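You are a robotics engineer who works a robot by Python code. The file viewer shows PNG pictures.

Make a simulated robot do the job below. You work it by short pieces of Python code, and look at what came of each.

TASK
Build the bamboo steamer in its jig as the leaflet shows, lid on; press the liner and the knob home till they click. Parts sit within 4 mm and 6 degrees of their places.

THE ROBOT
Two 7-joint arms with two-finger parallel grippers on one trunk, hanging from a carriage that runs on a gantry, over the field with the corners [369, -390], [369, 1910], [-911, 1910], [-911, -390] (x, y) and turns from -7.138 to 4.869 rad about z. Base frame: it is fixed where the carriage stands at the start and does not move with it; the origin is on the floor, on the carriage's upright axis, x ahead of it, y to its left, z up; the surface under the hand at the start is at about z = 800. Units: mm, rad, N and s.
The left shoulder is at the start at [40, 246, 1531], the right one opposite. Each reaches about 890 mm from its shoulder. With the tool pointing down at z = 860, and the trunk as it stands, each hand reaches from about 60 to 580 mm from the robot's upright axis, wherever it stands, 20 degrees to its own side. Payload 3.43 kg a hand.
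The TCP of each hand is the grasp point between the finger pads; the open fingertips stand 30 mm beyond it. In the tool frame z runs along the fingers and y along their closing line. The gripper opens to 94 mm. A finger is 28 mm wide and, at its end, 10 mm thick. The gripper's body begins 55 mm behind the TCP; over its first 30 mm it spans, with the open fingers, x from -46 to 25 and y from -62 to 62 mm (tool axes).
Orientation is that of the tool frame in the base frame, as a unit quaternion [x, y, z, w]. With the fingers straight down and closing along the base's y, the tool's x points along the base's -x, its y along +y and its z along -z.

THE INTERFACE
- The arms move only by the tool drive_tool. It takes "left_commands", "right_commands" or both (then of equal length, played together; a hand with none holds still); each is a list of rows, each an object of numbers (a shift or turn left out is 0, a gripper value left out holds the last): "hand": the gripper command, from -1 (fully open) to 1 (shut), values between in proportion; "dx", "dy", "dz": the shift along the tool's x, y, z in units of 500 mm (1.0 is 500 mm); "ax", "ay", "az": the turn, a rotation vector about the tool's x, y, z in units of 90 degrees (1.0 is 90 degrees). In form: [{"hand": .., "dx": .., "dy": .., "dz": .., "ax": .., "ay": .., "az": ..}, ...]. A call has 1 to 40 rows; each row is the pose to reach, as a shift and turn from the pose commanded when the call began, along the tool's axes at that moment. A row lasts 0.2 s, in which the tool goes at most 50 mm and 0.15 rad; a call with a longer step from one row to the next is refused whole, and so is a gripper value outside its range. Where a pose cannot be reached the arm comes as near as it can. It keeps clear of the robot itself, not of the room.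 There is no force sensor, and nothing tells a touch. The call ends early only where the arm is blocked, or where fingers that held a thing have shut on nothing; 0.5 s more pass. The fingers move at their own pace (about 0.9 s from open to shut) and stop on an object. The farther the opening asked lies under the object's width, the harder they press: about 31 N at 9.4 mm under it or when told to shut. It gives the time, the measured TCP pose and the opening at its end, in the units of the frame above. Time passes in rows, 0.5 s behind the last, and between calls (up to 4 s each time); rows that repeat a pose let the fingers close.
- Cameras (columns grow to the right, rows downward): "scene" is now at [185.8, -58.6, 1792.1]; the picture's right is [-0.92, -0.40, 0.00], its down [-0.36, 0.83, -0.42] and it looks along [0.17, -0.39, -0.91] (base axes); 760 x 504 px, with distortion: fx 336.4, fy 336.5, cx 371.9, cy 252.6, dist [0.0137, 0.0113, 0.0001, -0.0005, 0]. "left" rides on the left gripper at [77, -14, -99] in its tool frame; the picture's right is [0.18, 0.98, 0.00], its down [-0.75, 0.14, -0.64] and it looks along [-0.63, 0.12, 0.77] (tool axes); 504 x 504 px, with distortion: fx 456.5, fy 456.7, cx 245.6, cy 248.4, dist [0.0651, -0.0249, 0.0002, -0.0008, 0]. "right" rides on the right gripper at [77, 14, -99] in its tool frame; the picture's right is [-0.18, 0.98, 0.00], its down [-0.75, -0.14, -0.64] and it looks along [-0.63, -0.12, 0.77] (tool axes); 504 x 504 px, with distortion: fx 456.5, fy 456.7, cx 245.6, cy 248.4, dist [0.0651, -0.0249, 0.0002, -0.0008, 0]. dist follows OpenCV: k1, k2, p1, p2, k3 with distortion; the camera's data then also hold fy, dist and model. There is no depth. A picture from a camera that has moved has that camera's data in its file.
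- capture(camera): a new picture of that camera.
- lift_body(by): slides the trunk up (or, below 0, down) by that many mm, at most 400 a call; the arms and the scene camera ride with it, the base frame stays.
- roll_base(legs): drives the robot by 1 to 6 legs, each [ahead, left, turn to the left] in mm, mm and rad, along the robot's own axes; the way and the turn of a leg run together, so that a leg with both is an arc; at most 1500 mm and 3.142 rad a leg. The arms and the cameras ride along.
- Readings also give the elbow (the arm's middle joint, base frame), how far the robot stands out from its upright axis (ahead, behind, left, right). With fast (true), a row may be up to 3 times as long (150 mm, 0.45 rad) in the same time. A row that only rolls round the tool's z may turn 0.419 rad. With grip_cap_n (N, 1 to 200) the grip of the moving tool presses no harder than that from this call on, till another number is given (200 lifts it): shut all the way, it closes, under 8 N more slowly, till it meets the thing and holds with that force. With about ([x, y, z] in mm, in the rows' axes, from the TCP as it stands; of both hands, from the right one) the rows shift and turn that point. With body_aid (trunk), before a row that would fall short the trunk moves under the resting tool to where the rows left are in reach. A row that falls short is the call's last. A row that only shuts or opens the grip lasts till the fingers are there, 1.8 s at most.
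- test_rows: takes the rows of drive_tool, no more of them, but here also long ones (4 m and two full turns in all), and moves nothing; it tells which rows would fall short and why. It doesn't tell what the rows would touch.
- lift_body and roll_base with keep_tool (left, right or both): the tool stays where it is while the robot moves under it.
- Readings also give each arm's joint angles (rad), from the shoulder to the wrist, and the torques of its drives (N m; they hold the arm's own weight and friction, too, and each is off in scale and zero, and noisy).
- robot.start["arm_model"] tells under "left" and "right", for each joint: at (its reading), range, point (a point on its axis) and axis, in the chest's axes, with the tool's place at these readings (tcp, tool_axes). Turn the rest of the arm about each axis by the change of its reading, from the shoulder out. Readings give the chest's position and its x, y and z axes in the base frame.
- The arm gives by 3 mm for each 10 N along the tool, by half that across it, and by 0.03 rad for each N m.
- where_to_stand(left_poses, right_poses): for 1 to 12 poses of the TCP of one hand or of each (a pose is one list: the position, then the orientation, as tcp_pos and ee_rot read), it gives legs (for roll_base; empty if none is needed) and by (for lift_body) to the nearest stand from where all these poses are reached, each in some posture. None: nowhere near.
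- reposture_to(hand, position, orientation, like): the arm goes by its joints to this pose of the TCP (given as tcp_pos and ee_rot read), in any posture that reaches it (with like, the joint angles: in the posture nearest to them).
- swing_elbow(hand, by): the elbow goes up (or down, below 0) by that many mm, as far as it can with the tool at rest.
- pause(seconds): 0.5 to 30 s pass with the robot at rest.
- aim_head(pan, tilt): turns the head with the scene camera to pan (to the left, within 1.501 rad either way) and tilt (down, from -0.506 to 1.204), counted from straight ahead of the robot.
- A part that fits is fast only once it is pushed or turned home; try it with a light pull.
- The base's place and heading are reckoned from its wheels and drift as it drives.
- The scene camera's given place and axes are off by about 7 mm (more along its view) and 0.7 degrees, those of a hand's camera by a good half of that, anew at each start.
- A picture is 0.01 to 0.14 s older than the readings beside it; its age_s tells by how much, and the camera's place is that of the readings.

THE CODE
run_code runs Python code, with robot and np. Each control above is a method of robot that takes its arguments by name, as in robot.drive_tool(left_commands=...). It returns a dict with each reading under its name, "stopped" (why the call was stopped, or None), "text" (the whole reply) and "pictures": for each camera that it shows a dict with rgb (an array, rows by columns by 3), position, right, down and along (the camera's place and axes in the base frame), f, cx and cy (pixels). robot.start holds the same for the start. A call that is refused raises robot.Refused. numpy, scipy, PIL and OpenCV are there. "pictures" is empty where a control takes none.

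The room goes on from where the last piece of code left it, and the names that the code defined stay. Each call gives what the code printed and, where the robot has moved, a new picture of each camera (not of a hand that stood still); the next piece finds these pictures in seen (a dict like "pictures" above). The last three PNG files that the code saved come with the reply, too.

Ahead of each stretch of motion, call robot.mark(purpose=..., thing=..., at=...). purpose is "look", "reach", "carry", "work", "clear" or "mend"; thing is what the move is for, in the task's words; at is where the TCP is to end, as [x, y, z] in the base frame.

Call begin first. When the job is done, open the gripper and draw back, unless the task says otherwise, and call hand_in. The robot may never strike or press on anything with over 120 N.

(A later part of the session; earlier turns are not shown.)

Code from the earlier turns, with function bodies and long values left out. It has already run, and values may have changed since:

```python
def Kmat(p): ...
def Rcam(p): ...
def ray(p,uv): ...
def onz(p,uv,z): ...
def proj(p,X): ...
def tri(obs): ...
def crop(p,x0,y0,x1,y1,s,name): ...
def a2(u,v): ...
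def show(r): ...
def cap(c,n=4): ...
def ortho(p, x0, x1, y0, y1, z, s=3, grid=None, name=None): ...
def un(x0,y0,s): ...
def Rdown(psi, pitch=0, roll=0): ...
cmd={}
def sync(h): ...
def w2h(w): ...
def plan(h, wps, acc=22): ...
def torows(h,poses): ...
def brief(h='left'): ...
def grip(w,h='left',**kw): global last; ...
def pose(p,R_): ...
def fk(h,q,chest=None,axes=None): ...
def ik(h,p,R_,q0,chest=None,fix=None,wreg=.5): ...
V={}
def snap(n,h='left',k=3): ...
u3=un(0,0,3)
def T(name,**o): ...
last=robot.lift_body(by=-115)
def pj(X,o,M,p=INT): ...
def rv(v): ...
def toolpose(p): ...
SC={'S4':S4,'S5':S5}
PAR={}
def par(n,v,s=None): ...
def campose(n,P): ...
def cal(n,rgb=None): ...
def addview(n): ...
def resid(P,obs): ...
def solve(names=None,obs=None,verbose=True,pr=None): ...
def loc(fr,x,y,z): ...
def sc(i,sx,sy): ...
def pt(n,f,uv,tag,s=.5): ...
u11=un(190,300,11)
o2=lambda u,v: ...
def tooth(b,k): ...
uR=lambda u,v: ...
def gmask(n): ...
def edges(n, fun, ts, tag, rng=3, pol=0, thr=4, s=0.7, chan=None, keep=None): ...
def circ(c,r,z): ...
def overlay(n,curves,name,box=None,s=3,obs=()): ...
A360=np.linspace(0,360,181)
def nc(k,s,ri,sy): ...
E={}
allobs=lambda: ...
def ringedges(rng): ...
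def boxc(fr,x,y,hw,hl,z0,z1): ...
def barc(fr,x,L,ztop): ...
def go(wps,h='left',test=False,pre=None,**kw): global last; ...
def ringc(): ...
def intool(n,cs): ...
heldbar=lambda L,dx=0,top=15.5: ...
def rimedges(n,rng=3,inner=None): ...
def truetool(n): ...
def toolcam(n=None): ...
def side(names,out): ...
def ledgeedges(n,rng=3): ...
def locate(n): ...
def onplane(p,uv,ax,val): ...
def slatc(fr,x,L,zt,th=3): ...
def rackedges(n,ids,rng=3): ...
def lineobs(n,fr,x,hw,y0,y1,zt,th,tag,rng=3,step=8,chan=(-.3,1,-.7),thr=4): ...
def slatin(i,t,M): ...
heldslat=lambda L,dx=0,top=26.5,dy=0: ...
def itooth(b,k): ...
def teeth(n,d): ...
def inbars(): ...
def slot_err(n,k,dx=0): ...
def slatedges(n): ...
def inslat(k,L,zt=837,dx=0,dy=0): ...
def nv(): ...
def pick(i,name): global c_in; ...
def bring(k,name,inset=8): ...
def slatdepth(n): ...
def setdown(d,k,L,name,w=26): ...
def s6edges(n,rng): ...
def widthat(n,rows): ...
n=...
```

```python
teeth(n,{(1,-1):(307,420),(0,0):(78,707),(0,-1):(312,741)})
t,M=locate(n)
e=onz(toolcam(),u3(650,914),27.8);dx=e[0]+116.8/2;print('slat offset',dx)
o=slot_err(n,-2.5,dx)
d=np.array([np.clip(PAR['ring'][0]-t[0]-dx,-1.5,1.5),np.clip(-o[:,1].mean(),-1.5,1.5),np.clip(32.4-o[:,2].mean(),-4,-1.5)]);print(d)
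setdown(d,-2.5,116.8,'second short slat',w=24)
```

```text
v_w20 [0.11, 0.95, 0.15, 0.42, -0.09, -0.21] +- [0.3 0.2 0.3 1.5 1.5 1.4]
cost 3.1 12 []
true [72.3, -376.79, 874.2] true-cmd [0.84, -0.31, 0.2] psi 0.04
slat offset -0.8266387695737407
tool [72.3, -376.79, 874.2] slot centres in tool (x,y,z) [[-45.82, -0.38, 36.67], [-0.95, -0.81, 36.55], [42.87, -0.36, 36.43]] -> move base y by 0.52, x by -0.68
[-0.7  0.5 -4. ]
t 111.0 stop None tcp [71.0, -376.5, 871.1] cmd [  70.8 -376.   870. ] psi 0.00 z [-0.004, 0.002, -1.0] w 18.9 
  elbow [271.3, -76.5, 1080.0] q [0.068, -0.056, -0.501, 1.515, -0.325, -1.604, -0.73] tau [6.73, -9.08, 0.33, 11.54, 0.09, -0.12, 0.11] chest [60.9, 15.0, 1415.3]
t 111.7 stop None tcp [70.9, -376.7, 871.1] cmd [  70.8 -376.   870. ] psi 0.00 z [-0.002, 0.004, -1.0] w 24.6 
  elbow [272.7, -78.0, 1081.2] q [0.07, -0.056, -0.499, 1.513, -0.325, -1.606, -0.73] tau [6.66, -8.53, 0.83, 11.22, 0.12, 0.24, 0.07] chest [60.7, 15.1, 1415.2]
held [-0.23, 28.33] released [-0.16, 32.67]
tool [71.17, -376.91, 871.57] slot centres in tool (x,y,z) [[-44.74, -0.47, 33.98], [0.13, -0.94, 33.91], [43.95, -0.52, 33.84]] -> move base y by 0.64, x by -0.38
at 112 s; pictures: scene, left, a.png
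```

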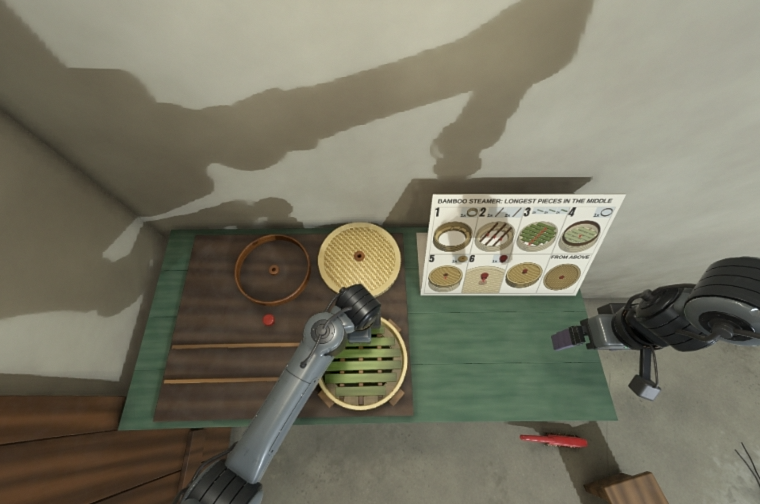

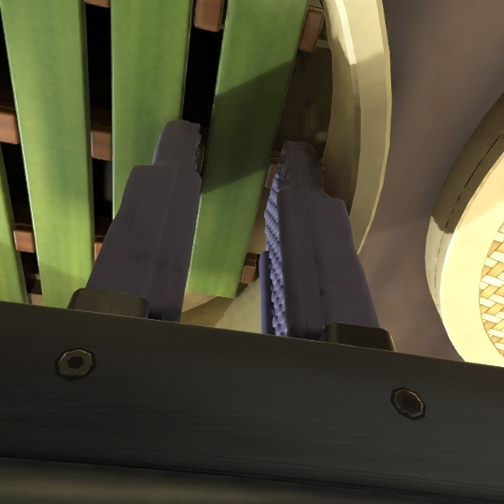

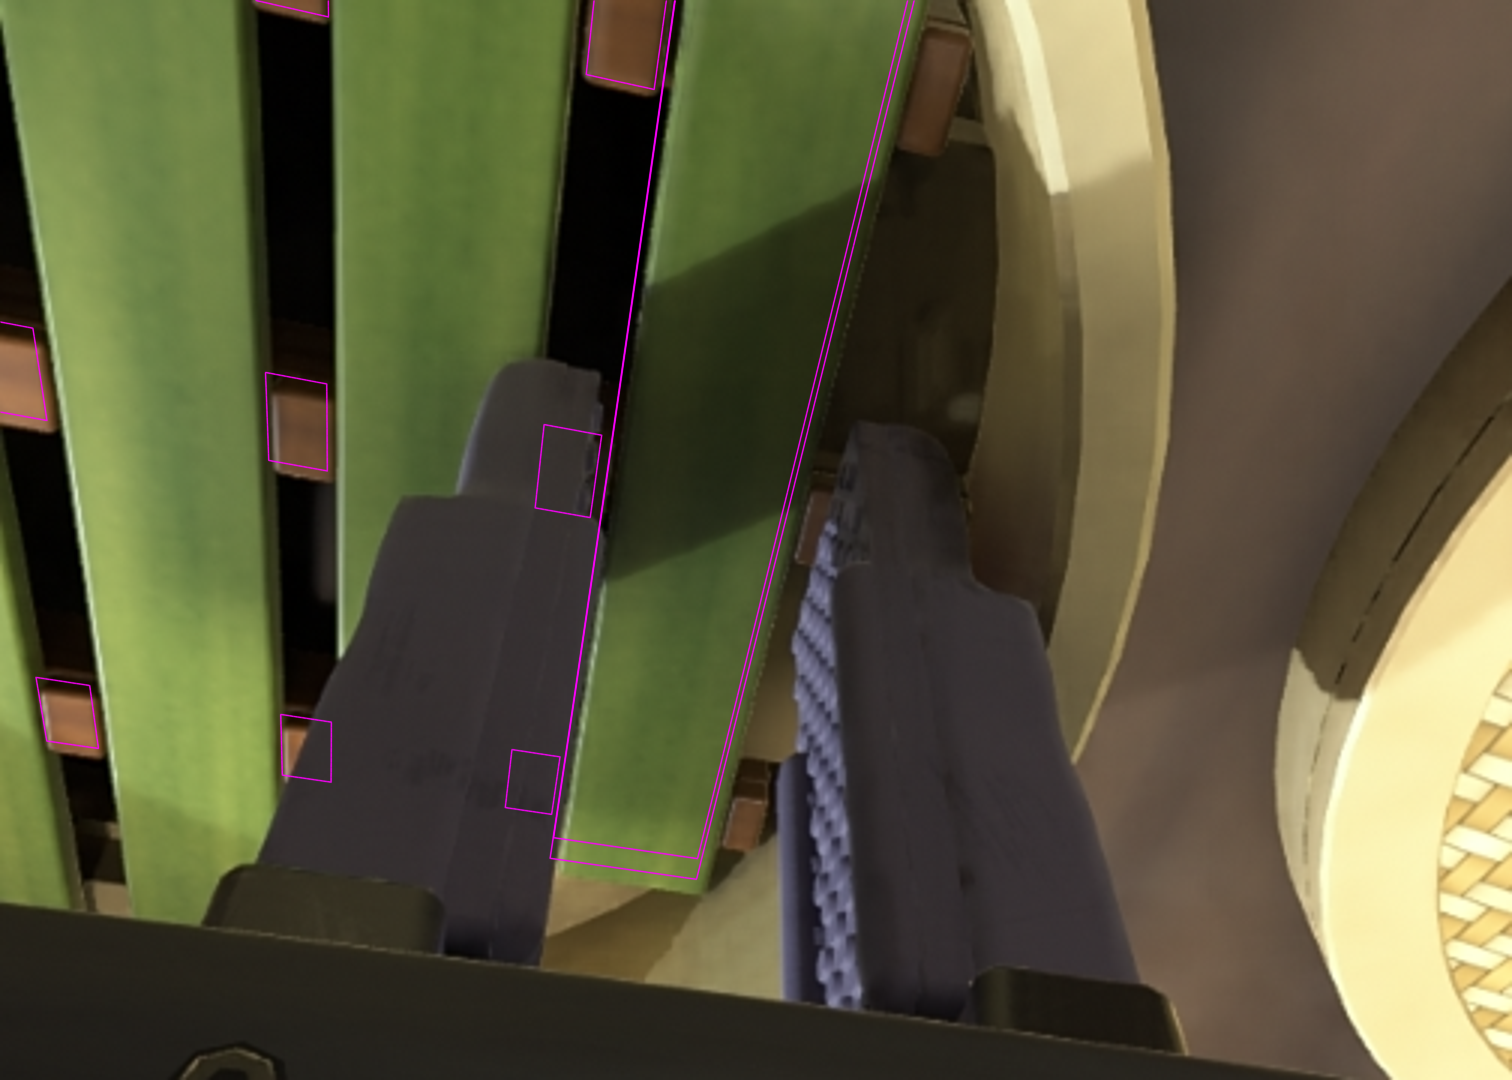

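```python
c5=cal('S5')
for z in(830,836): print(z,onz(c5,[o2(473,280),o2(877,285),o2(672,81),o2(680,481)],z))
par('liner',[303,-540,0],10);par('lr',[99,95],3);par('lz',[834,810],[8,1])
print(tri([(c5,u11(862,216)),(cal('c'),un(115,225,12)(352,480))]))
par('lidr',[108,94],4);par('lidz',[848,828],8)
lc=lambda:[circ('liner',('lr',0),('lz',0))(PAR,A360),circ('liner',('lr',1),('lz',0))(PAR,A360),circ('liner',('lr',0),('lz',1))(PAR,A360)]
dc=lambda:[circ('lid',('lidr',0),('lidz',0))(PAR,A360),circ('lid',('lidr',1),('lidz',0))(PAR,A360),circ('lid',('lidr',0),('lidz',1))(PAR,A360)]
overlay('c',lc(),'a.png',(30,220,270,340),5)
overlay('a',lc()+dc(),'b.png')
overlay('L1',lc()+dc(),'c.png',(160,0,504,190),4)
```

```text
830 [[ 412.6 -553.1  830. ]
 [ 210.6 -550.8  830. ]
 [ 313.1 -652.7  830. ]
 [ 309.1 -452.7  830. ]]
836 [[ 410.  -550.7  836. ]
 [ 209.4 -548.4  836. ]
 [ 311.2 -649.6  836. ]
 [ 307.2 -451.   836. ]]
(array([ 302.8, -406.4,  844.5]), [0.5, 0.5])
at 112 s; pictures: a.png, b.png, c.png
```

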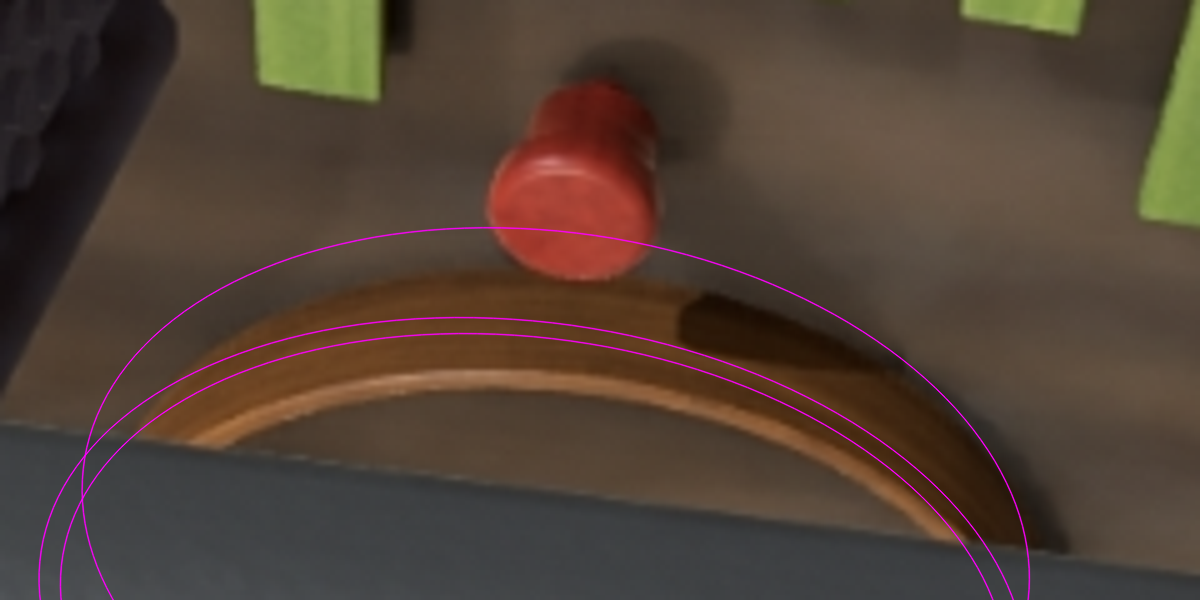

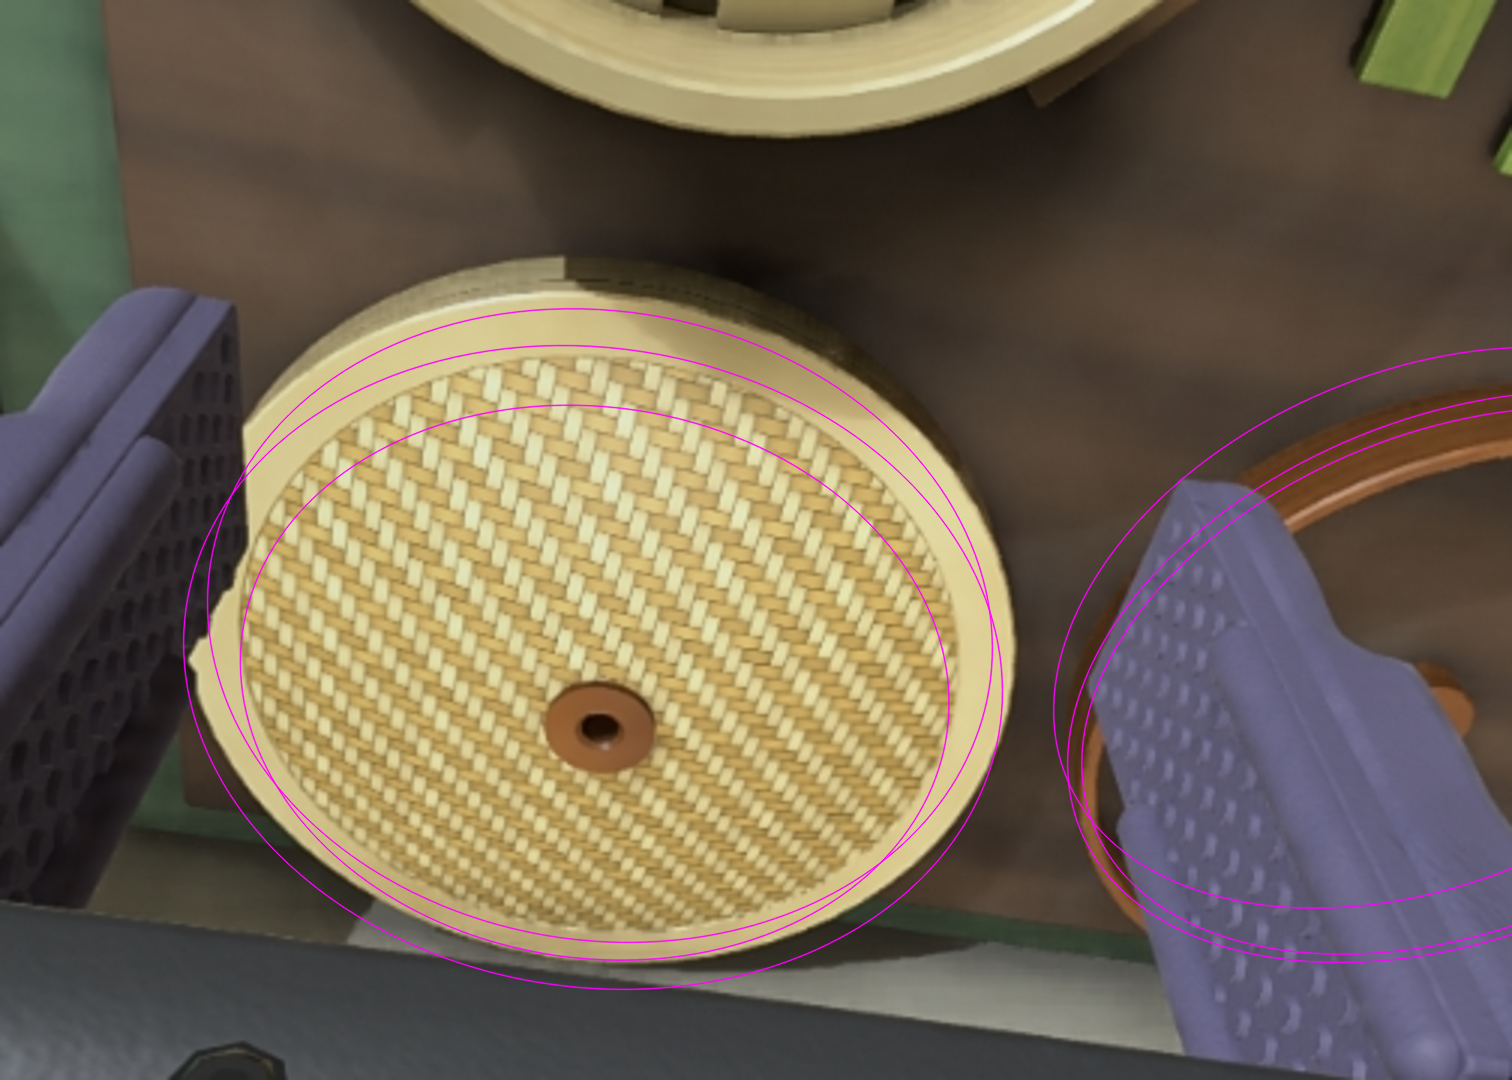

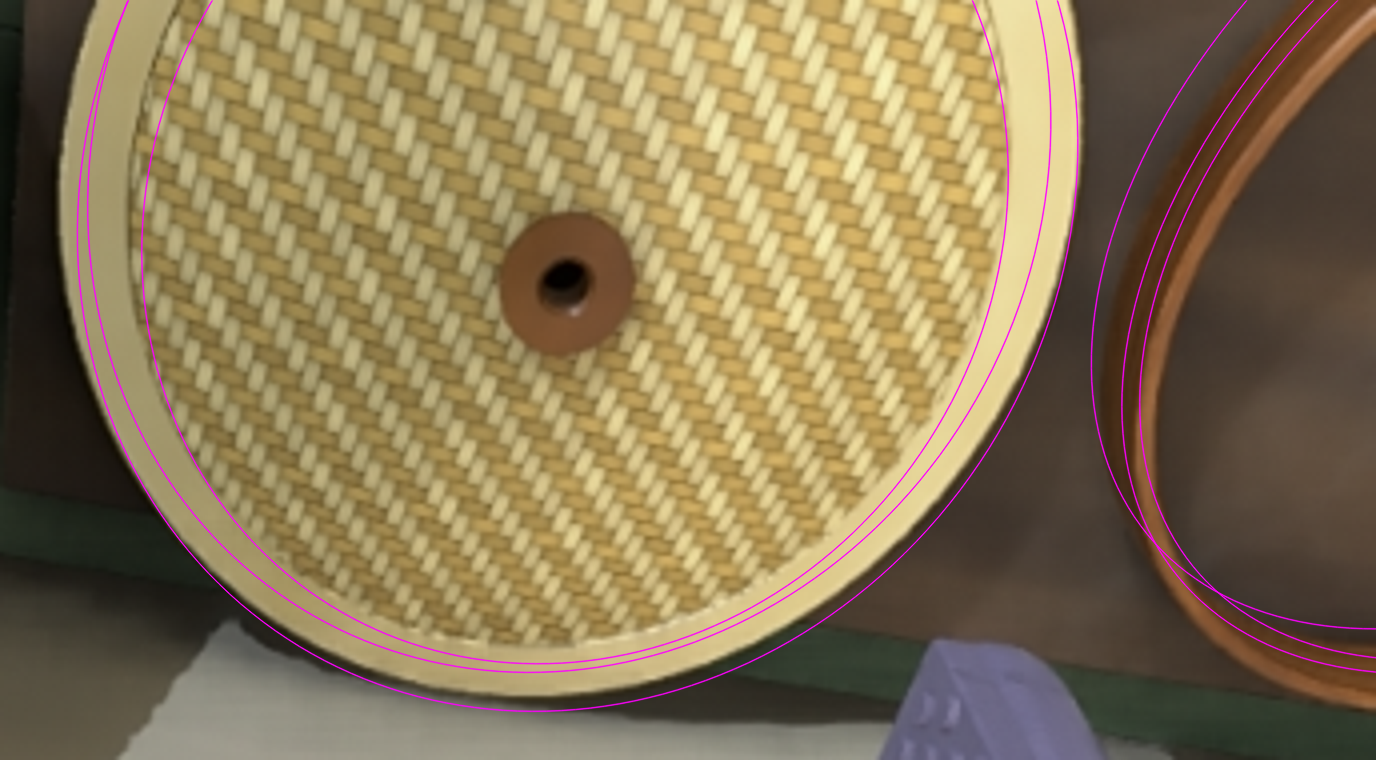

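```python
par('liner',[309,-550,0],10);par('lr',[99.3,95.3],3);par('lz',[837,810],[8,1])
par('lidr',[113,99],4);par('lidz',[833,810],8)
RG=(1,-.3,-.7)
def lidedges(rng):
    E['ado']=edges('a',circ('lid',('lidr',0),('lidz',0)),np.r_[np.arange(205,235,4),np.arange(295,375,4)],'lido',rng,-1)
    E['adn']=edges('a',circ('lid',('lidr',0),('lidz',0)),np.arange(35,130,5),'lidn',min(rng,4),-1)
    E['adb']=edges('a',circ('lid',('lidr',0),('lidz',1)),np.arange(105,135,4),'lidb',min(rng,4),-1)
    E['Ldo']=edges('L1',circ('lid',('lidr',0),('lidz',0)),np.arange(180,370,6),'lido',rng,-1)
    E['Sdo']=edges('S5',circ('lid',lambda P:P['lidr'][0]+P['sb'][0],('lidz',0)),np.arange(180,360,8),'lido',3,-1)
    E['clb']=edges('c',circ('liner',('lr',0),('lz',1)),np.arange(80,130,4),'linb',rng,-1,chan=RG)
    E['cli']=edges('c',circ('liner',('lr',1),('lz',0)),np.arange(40,135,4),'lini',3,1)
    E['clo']=edges('c',circ('liner',('lr',0),('lz',0)),np.arange(40,135,4),'lino',3,-1)
    E['ali']=edges('a',circ('liner',('lr',1),('lz',0)),np.arange(80,150,4),'lini',3,1)
    E['Lli']=edges('L1',circ('liner',('lr',1),('lz',0)),np.arange(140,215,4),'lini',3,1)
    E['Llo']=edges('L1',circ('liner',('lr',0),('lz',0)),np.arange(150,265,4),'lino',3,-1,chan=RG)
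    E['Slo']=edges('S5',circ('liner',lambda P:P['lr'][0]+P['sb'][0],('lz',0)),np.arange(230,390,8),'lino',3,-1)
for rng in(6,3):
    lidedges(rng);solve(['lid','lidr','lidz','liner','lr','lz','v_a','v_L1','smount'],[o for o in allobs() if o[0] in('a','L1','c','S5')],verbose=rng==3)
overlay('c',lc(),'a.png',(30,220,270,340),5,obs=E.values())
overlay('a',lc()+dc(),'b.png',obs=E.values())
crop(V['b'],60,270,270,340,7,'c.png')
```

```text
lid [75.22, -574.44, 848.22] +- [0.3 0.8 1.3]
lidr [113.54, 99.0] +- [0.4 4. ]
lidz [831.68, 810.63] +- [1.2 1.5]
liner [309.16, -548.31, -0.0] +- [ 0.3  0.5 10. ]
lr [99.39, 94.98] +- [0.3 0.3]
lz [838.28, 811.03] +- [0.6 0.6]
v_a [0.29, -0.09, 0.08, 0.19, -1.08, -1.18] +- [0.3 0.2 0.4 1.2 1.1 1.1]
v_L1 [0.23, -0.13, 0.09, -0.7, -1.1, -0.58] +- [0.4 0.4 0.4 1.2 1.  1.3]
smount [-7.68, -4.94, 6.52, 2.19, 3.9, -0.14] +- [2.8 2.9 1.4 3.3 3.2 1.1]
cost 33.7 527 []
at 112 s; pictures: a.png, b.png, c.png
```

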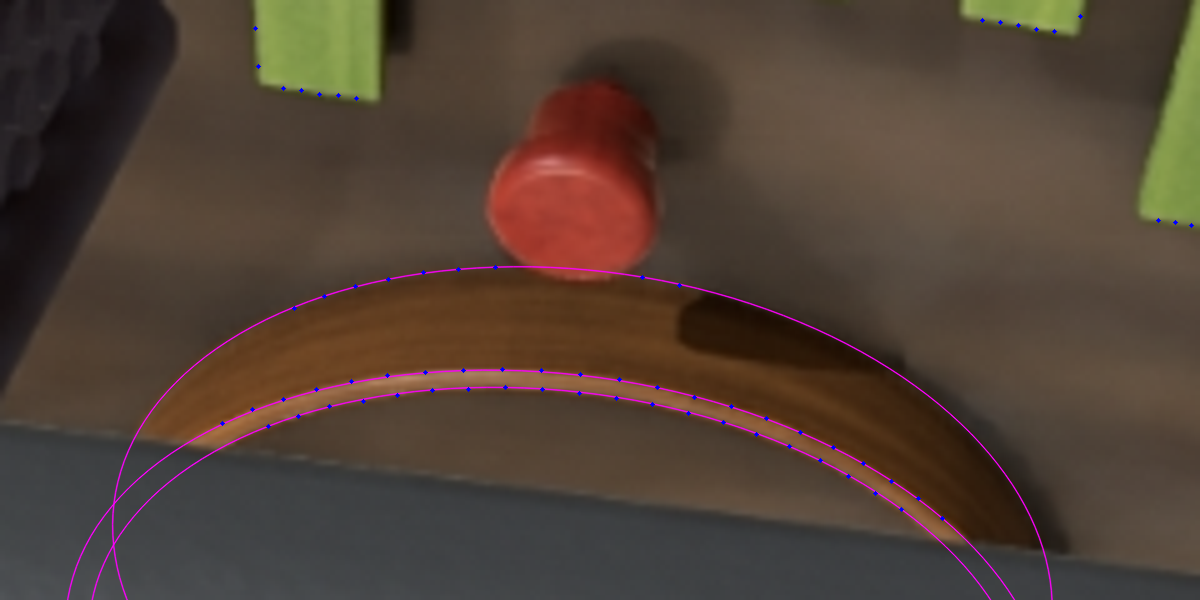

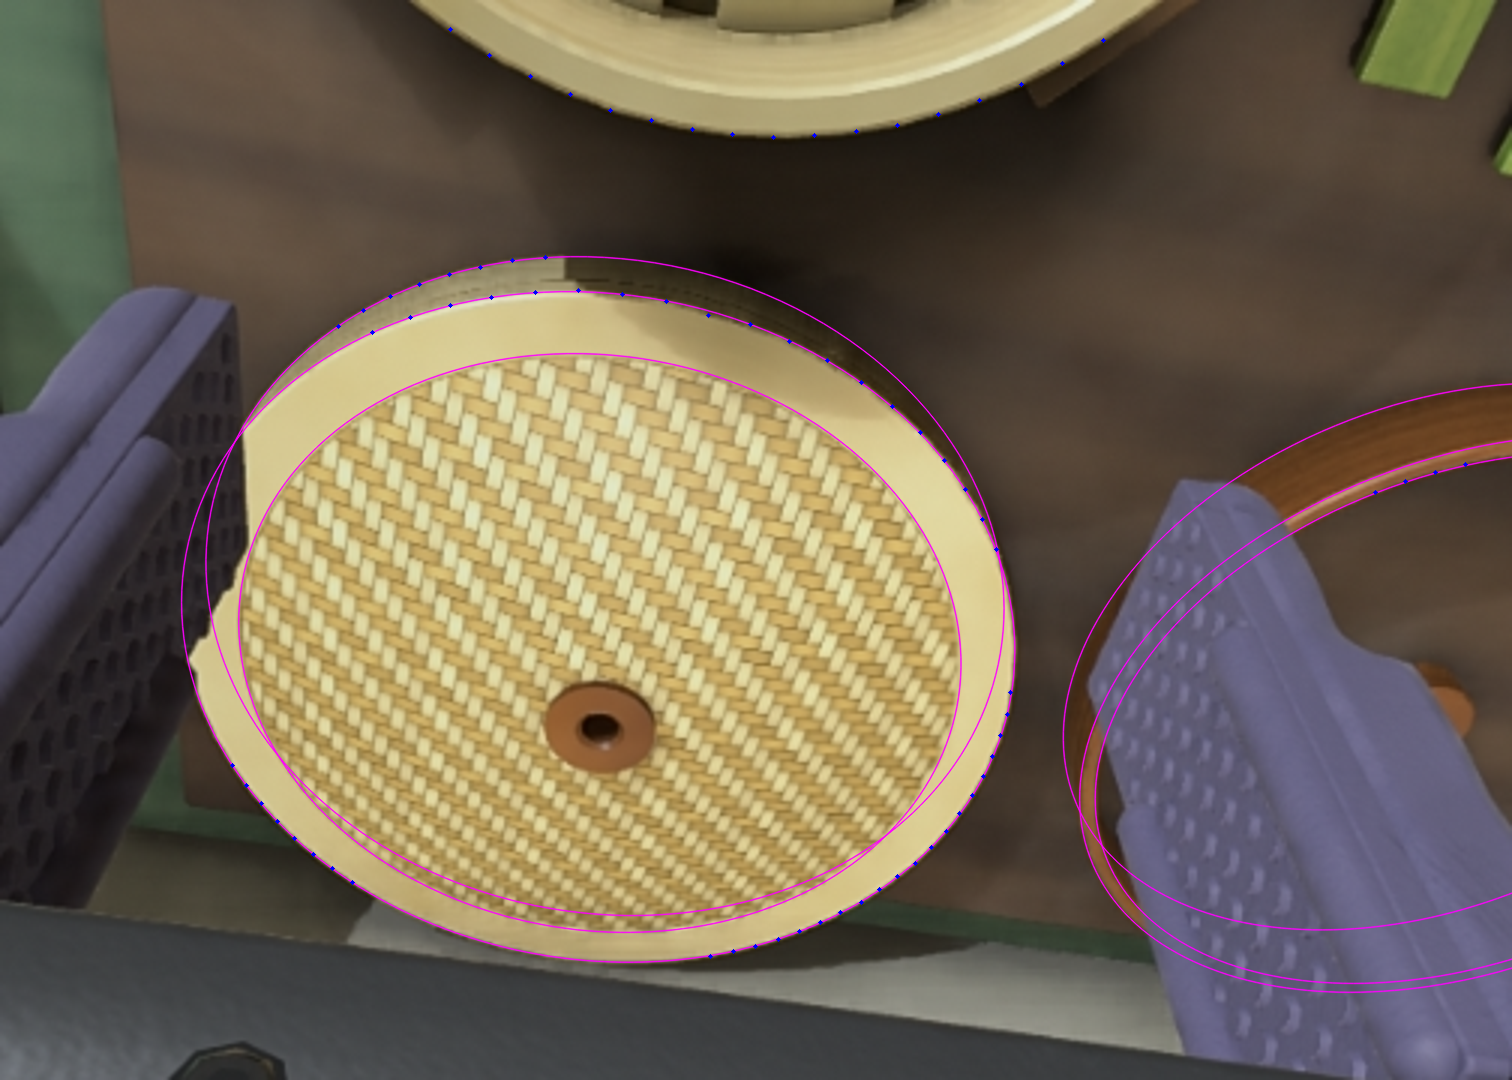

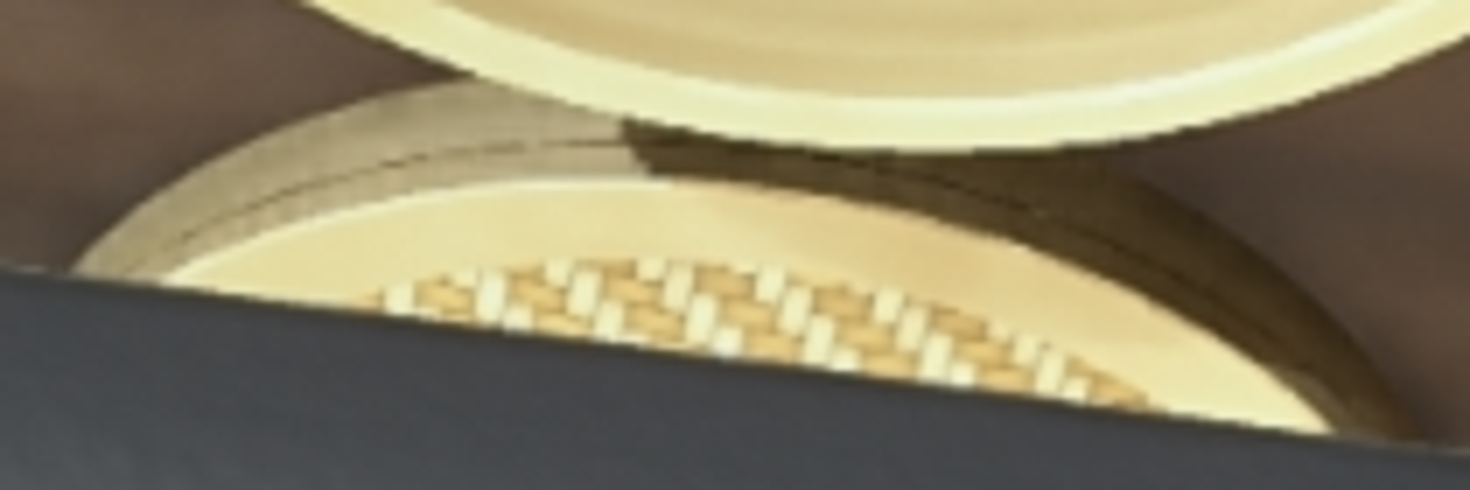

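```python
sync('right');print(cmd['right'][0],last['right_joint angles'])
p=cmd['left'][0]
go([dict(p=[p[0],p[1],924]),dict(p=[406.3,-548.3,900],R=Rdown(90)),dict(p=[406.3,-548.3,854]),dict(p=[406.3,-548.3,940]),dict(p=[168,-305,940]),dict(p=[168,-305,885])],test=True)
go([dict(p=[-60,-305.5,950],R=Rdown(180)),dict(p=[-14,-305.5,925]),dict(p=[-14,-305.5,885])],h='right',test=True)
q0=last['right_joint angles']
for P_,psi in(([-250,-310,1010],120),([-150,-308,980],150),([-60,-305.5,950],180),([-14,-305.5,890],180)):
    q0,e,el=ik('right',np.array(P_),Rdown(psi),q0);print(np.round(q0,2).tolist(),round(e,2),el)
```

```text
[-362.7 -311.9 1045.6] [-0.745, 2.08, 0.087, 2.14, -0.771, -0.031, 2.347]
26 every row is in reach
16 right hand would fall short: row 8, 9, 10, 11, 12, 13, 14, 15, 16 (row 8: joint 1, 2 at its end (1 is at the shoulder); short by 29.0 mm and 0.14 rad; another posture of the arm reaches the last pose; with body_aid the robot looks for a place from which the rows are in reach)
[-1.13, 2.33, 0.4, 2.21, -0.71, -0.18, 2.16] 0.0 [-426.  -249.6 1493.4]
[-1.13, 2.55, 0.42, 2.27, -0.56, -0.19, 1.84] 51.71 [-369.4 -291.4 1511.5]
[-1.13, 2.55, 0.5, 2.31, -0.53, -0.18, 1.37] 124.02 [-367.6 -292.  1513. ]
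[-1.13, 2.55, 0.45, 2.31, -0.43, -0.19, 1.33] 193.47 [-368.7 -291.6 1512. ]
at 112 s; pictures: scene
```

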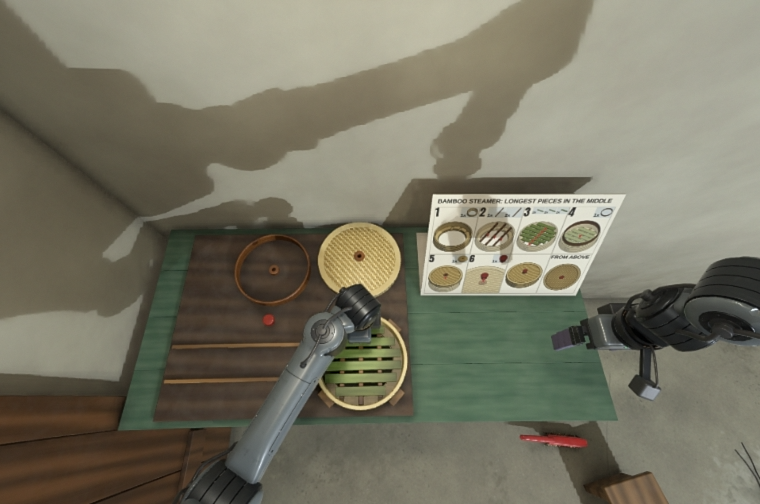

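```python
u45=np.array([1,1,0])/np.sqrt(2)
g=np.r_[PAR['liner'][:2],860]+97.2*u45;print(g)
robot.mark(purpose="reach",thing="liner",at=g.tolist())
W=[dict(p=[p[0],p[1]+1,924],v=30,r=14),dict(p=[g[0],g[1],915],R=Rdown(135),r=20),dict(p=g,v=16)]
go(W,test=True);go(W)
n=nv();S7=cap('scene',6);SC['S7']=S7;addview('S7')
overlay(n,lc(),'a.png');crop(S7,305,305,420,420,7,'b.png')
```

```text
[ 377.9 -479.6  860. ]
24 every row is in reach
t 116.9 stop None tcp [377.3, -480.0, 860.0] cmd [ 377.9 -479.6  860. ] psi 134.82 z [0.0, 0.006, -1.0] w 23.8 
  elbow [310.2, -130.7, 1089.2] q [0.218, 0.014, 0.106, 1.325, 0.429, -1.546, 0.26] tau [10.28, 2.38, -0.09, 13.46, 0.16, -0.04, 0.04] chest [60.7, 15.1, 1415.2]
at 117 s; pictures: scene, left, a.png, b.png
```

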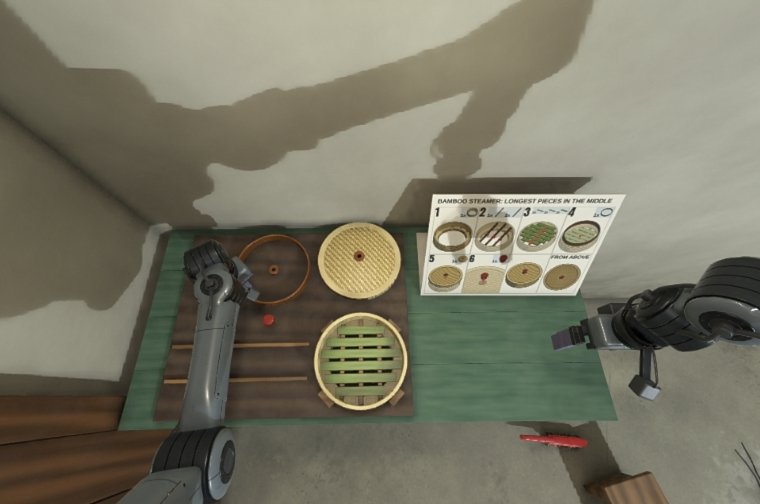

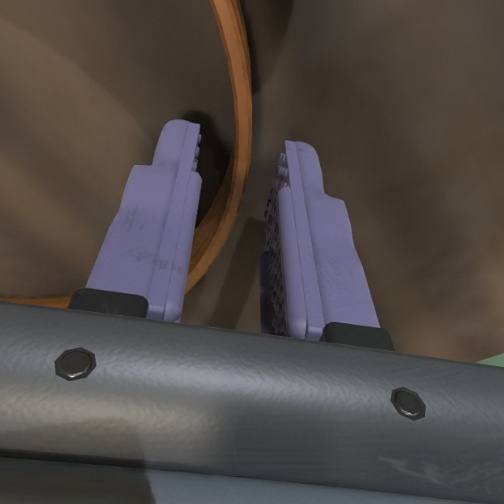

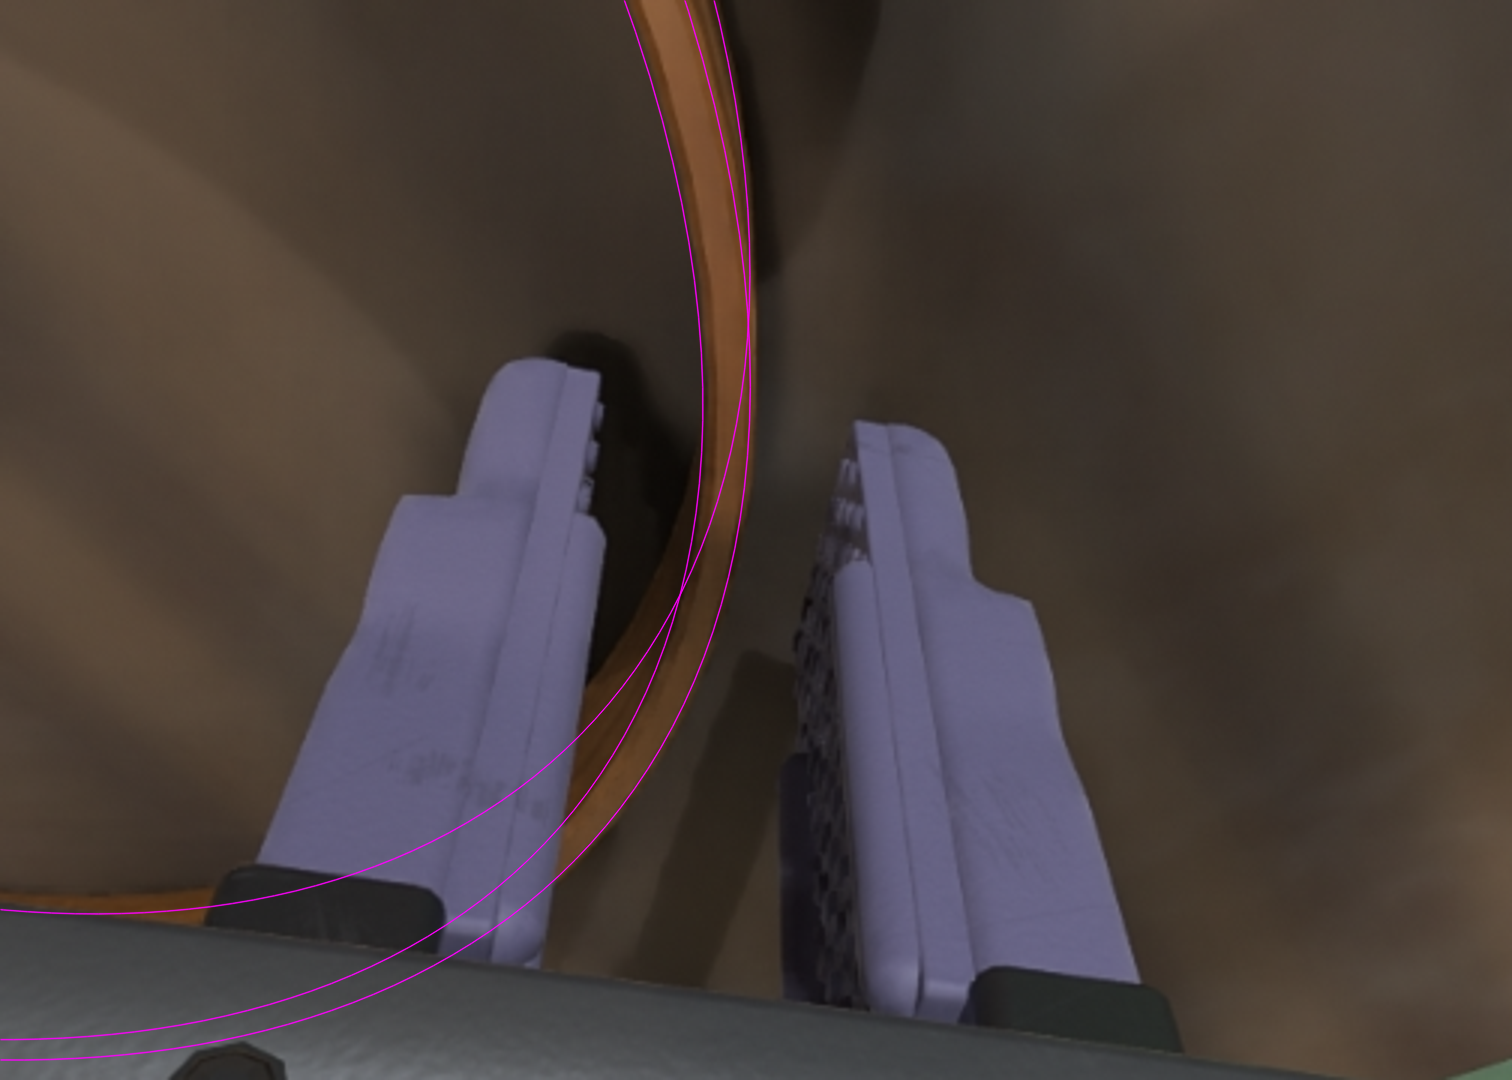

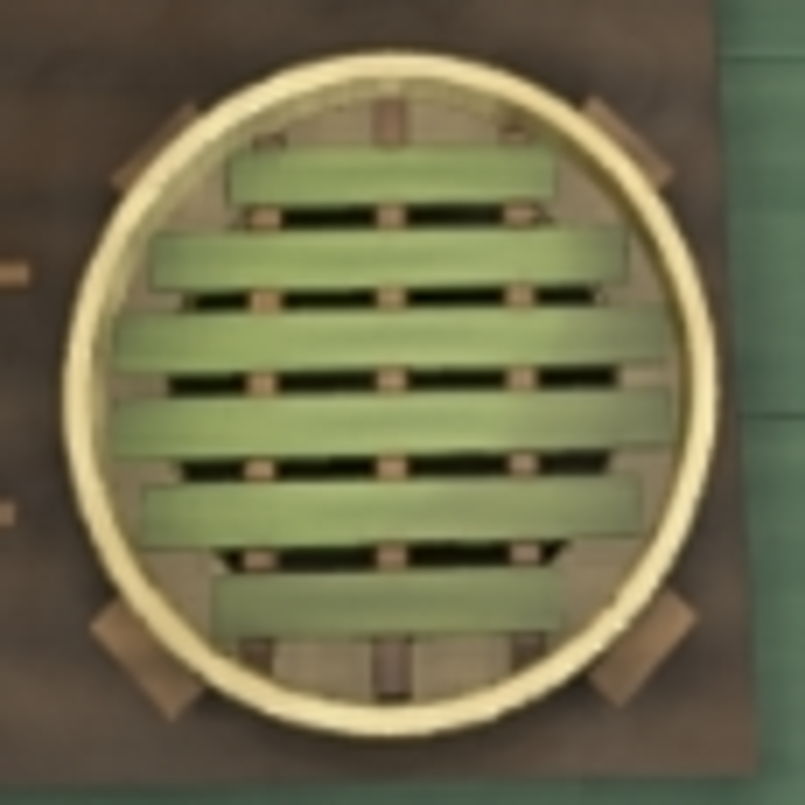

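```python
robot.mark(purpose="carry",thing="liner",at=[139.3,-237,903])
grip(0,grip_cap_n=200);n0=nv()
go([dict(p=[g[0],g[1],936],v=20)])
n=nv();SC['S8']=cap('scene',6);addview('S8')
crop(V[n0],0,0,300,340,3,'b.png');crop(V[n],0,0,300,340,3,'c.png');side(['b.png','c.png'],'a.png')
overlay('S8',[c+[0,0,76] for c in lc()],'b.png',(210,210,330,320),9)
```

```text
t 117.7 stop None tcp [377.4, -479.7, 859.8] cmd [ 377.9 -479.6  860. ] psi 134.82 z [0.0, 0.006, -1.0] w 4.3 
  elbow [310.2, -130.7, 1089.2] q [0.218, 0.014, 0.106, 1.325, 0.429, -1.546, 0.26] tau [10.3, 1.54, -0.64, 12.62, 0.05, 0.1, 0.04] chest [60.7, 15.2, 1415.2]
t 119.1 stop None tcp [377.0, -479.6, 935.6] cmd [ 377.9 -479.6  936. ] psi 134.82 z [0.002, 0.004, -1.0] w 4.4 
  elbow [337.8, -129.5, 1092.0] q [0.206, 0.096, 0.017, 1.538, 0.463, -1.772, 0.305] tau [10.09, 3.45, 1.09, 12.76, 0.03, -0.01, 0.06] chest [60.7, 15.2, 1415.2]
at 119 s; pictures: scene, left, a.png, b.png
```

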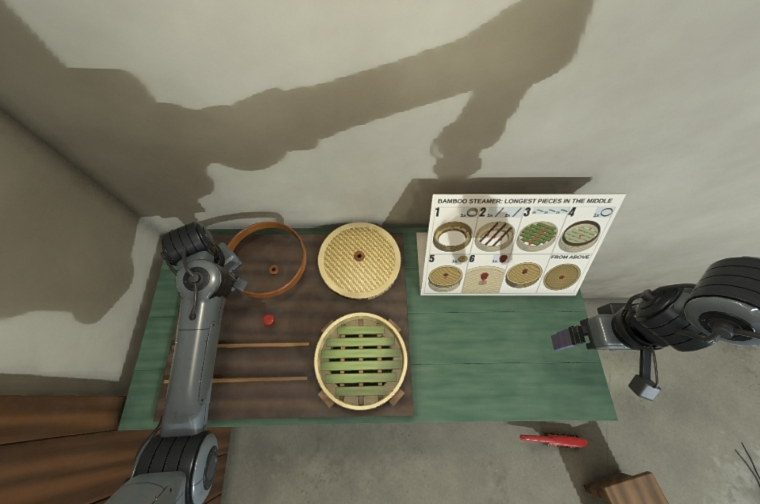

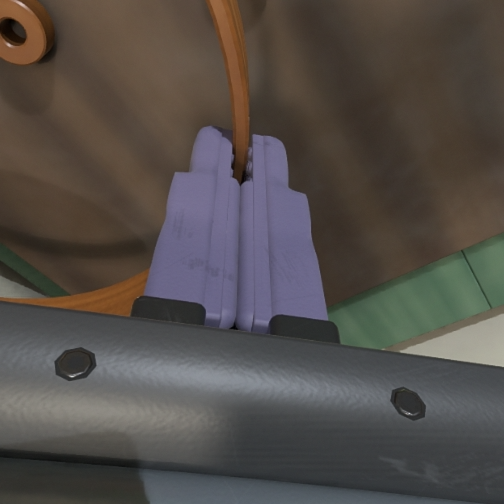

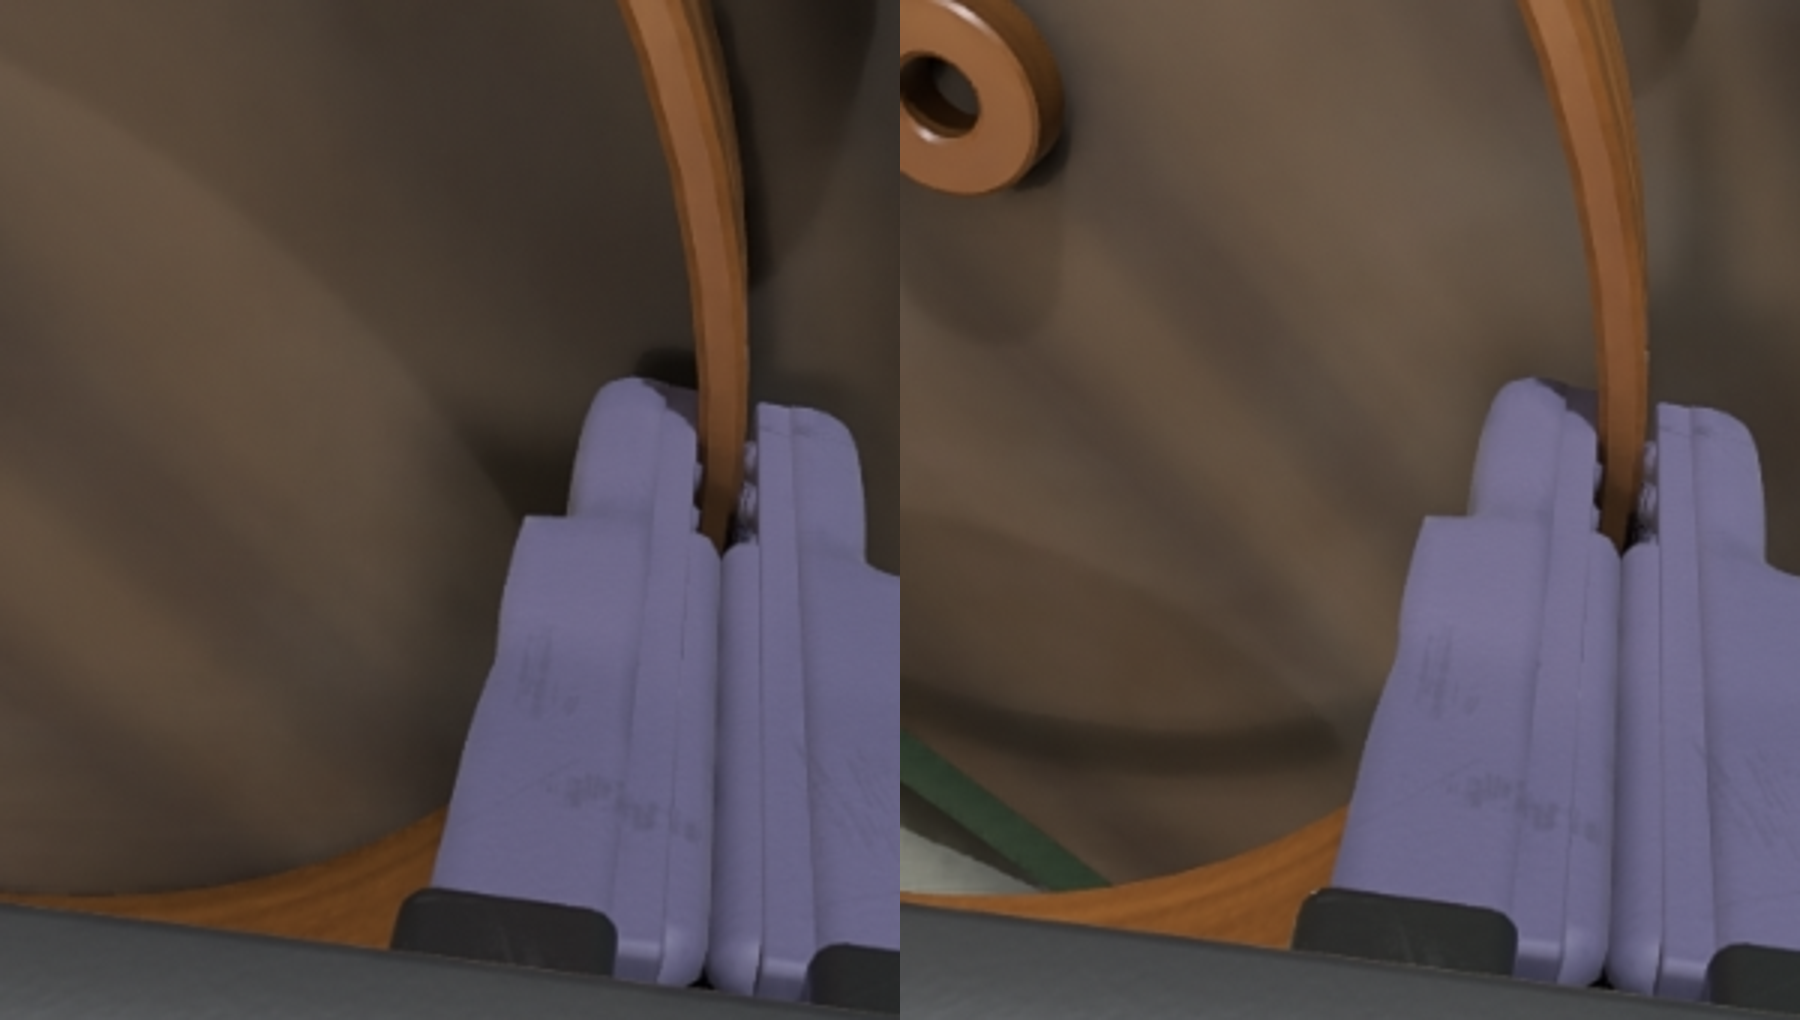

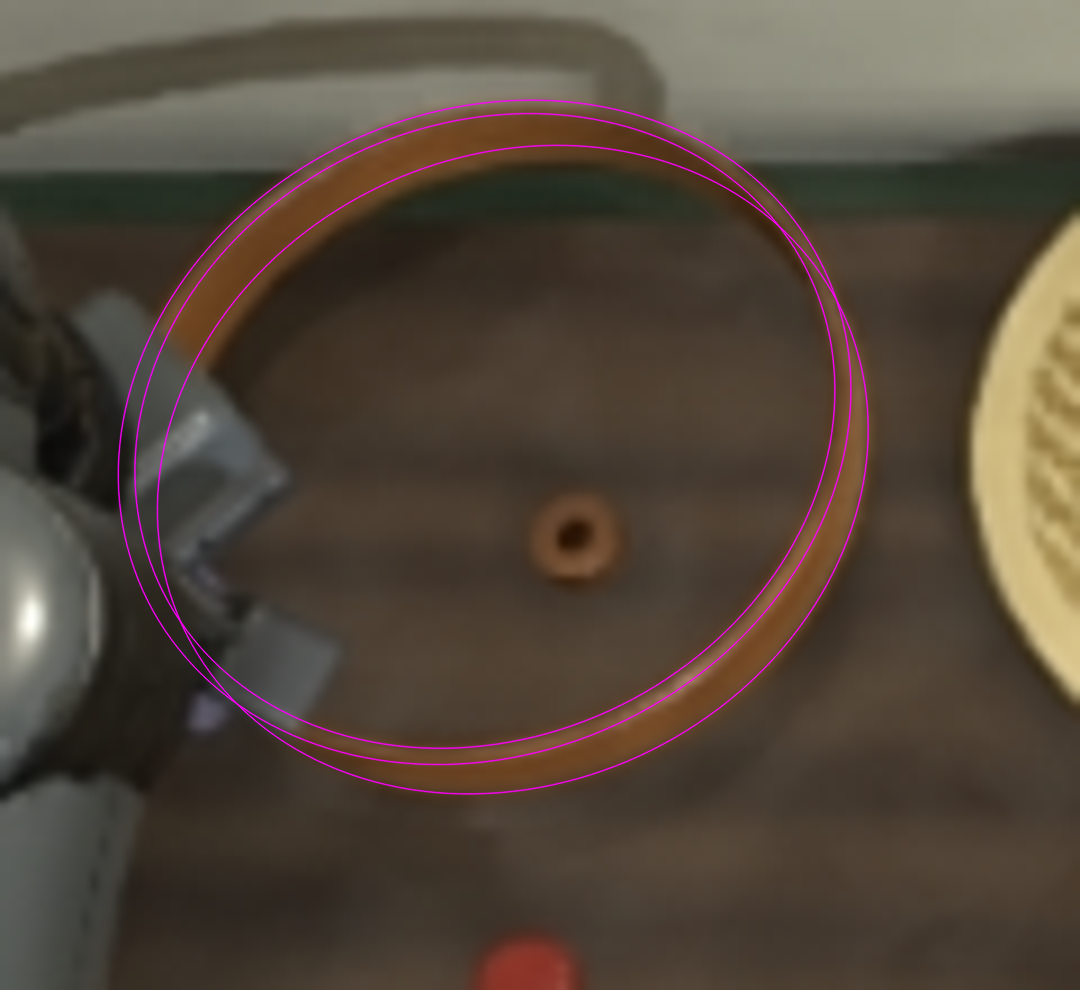

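```python
nl=n
h_=np.r_[PAR['ring'][:2],926]+97.2*u45
W=[dict(p=h_+[0,0,10],r=8),dict(p=h_,v=10)]
go(W,test=True);go(W)
n=nv();SC['S9']=cap('scene',6);addview('S9')
par('hl',[0,-97.2,21.5],[2,2,1.5]);par('hlt',[0,0],[8,8])
def hcirc(r,dz):
    def f(P,t):
        a=np.radians(t);r_=r(P) if callable(r) else r
        return np.c_[r_*np.cos(a),-r_*np.sin(a),np.full(len(a),dz)]@rv([P['hlt'][0],P['hlt'][1],0]).T+P['hl']
    return f
hlc=lambda:[hcirc(99.4,0)(PAR,A360),hcirc(95,0)(PAR,A360),hcirc(95,28)(PAR,A360)]
rimedges(n);locate(n)
overlay(n,ringc()[:2]+intool(n,hlc())+inbars(),'a.png',obs=E.values());crop(SC['S9'],305,305,420,420,9,'b.png');crop(V[n],0,0,504,360,3,'c.png')
```

```text
11 every row is in reach
t 121.8 stop None tcp [139.0, -237.4, 925.6] cmd [ 139.5 -236.7  926. ] psi 134.97 z [-0.004, -0.0, -1.0] w 4.4 
  elbow [398.3, -5.9, 1090.7] q [-0.138, 0.353, -0.904, 2.089, 0.621, -1.758, 1.133] tau [2.65, -2.4, 1.66, 13.39, 0.17, 0.02, 0.03] chest [60.7, 15.2, 1415.5]
v_w26 [0.04, 0.39, -0.04, 0.24, -0.02, -0.27] +- [0.3 0.2 0.4 1.5 1.5 1.5]
cost 0.8 15 []
true [139.02, -237.35, 925.95] true-cmd [-0.51, -0.6, -0.05] psi 134.93
at 122 s; pictures: scene, left, a.png, b.png, c.png
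```

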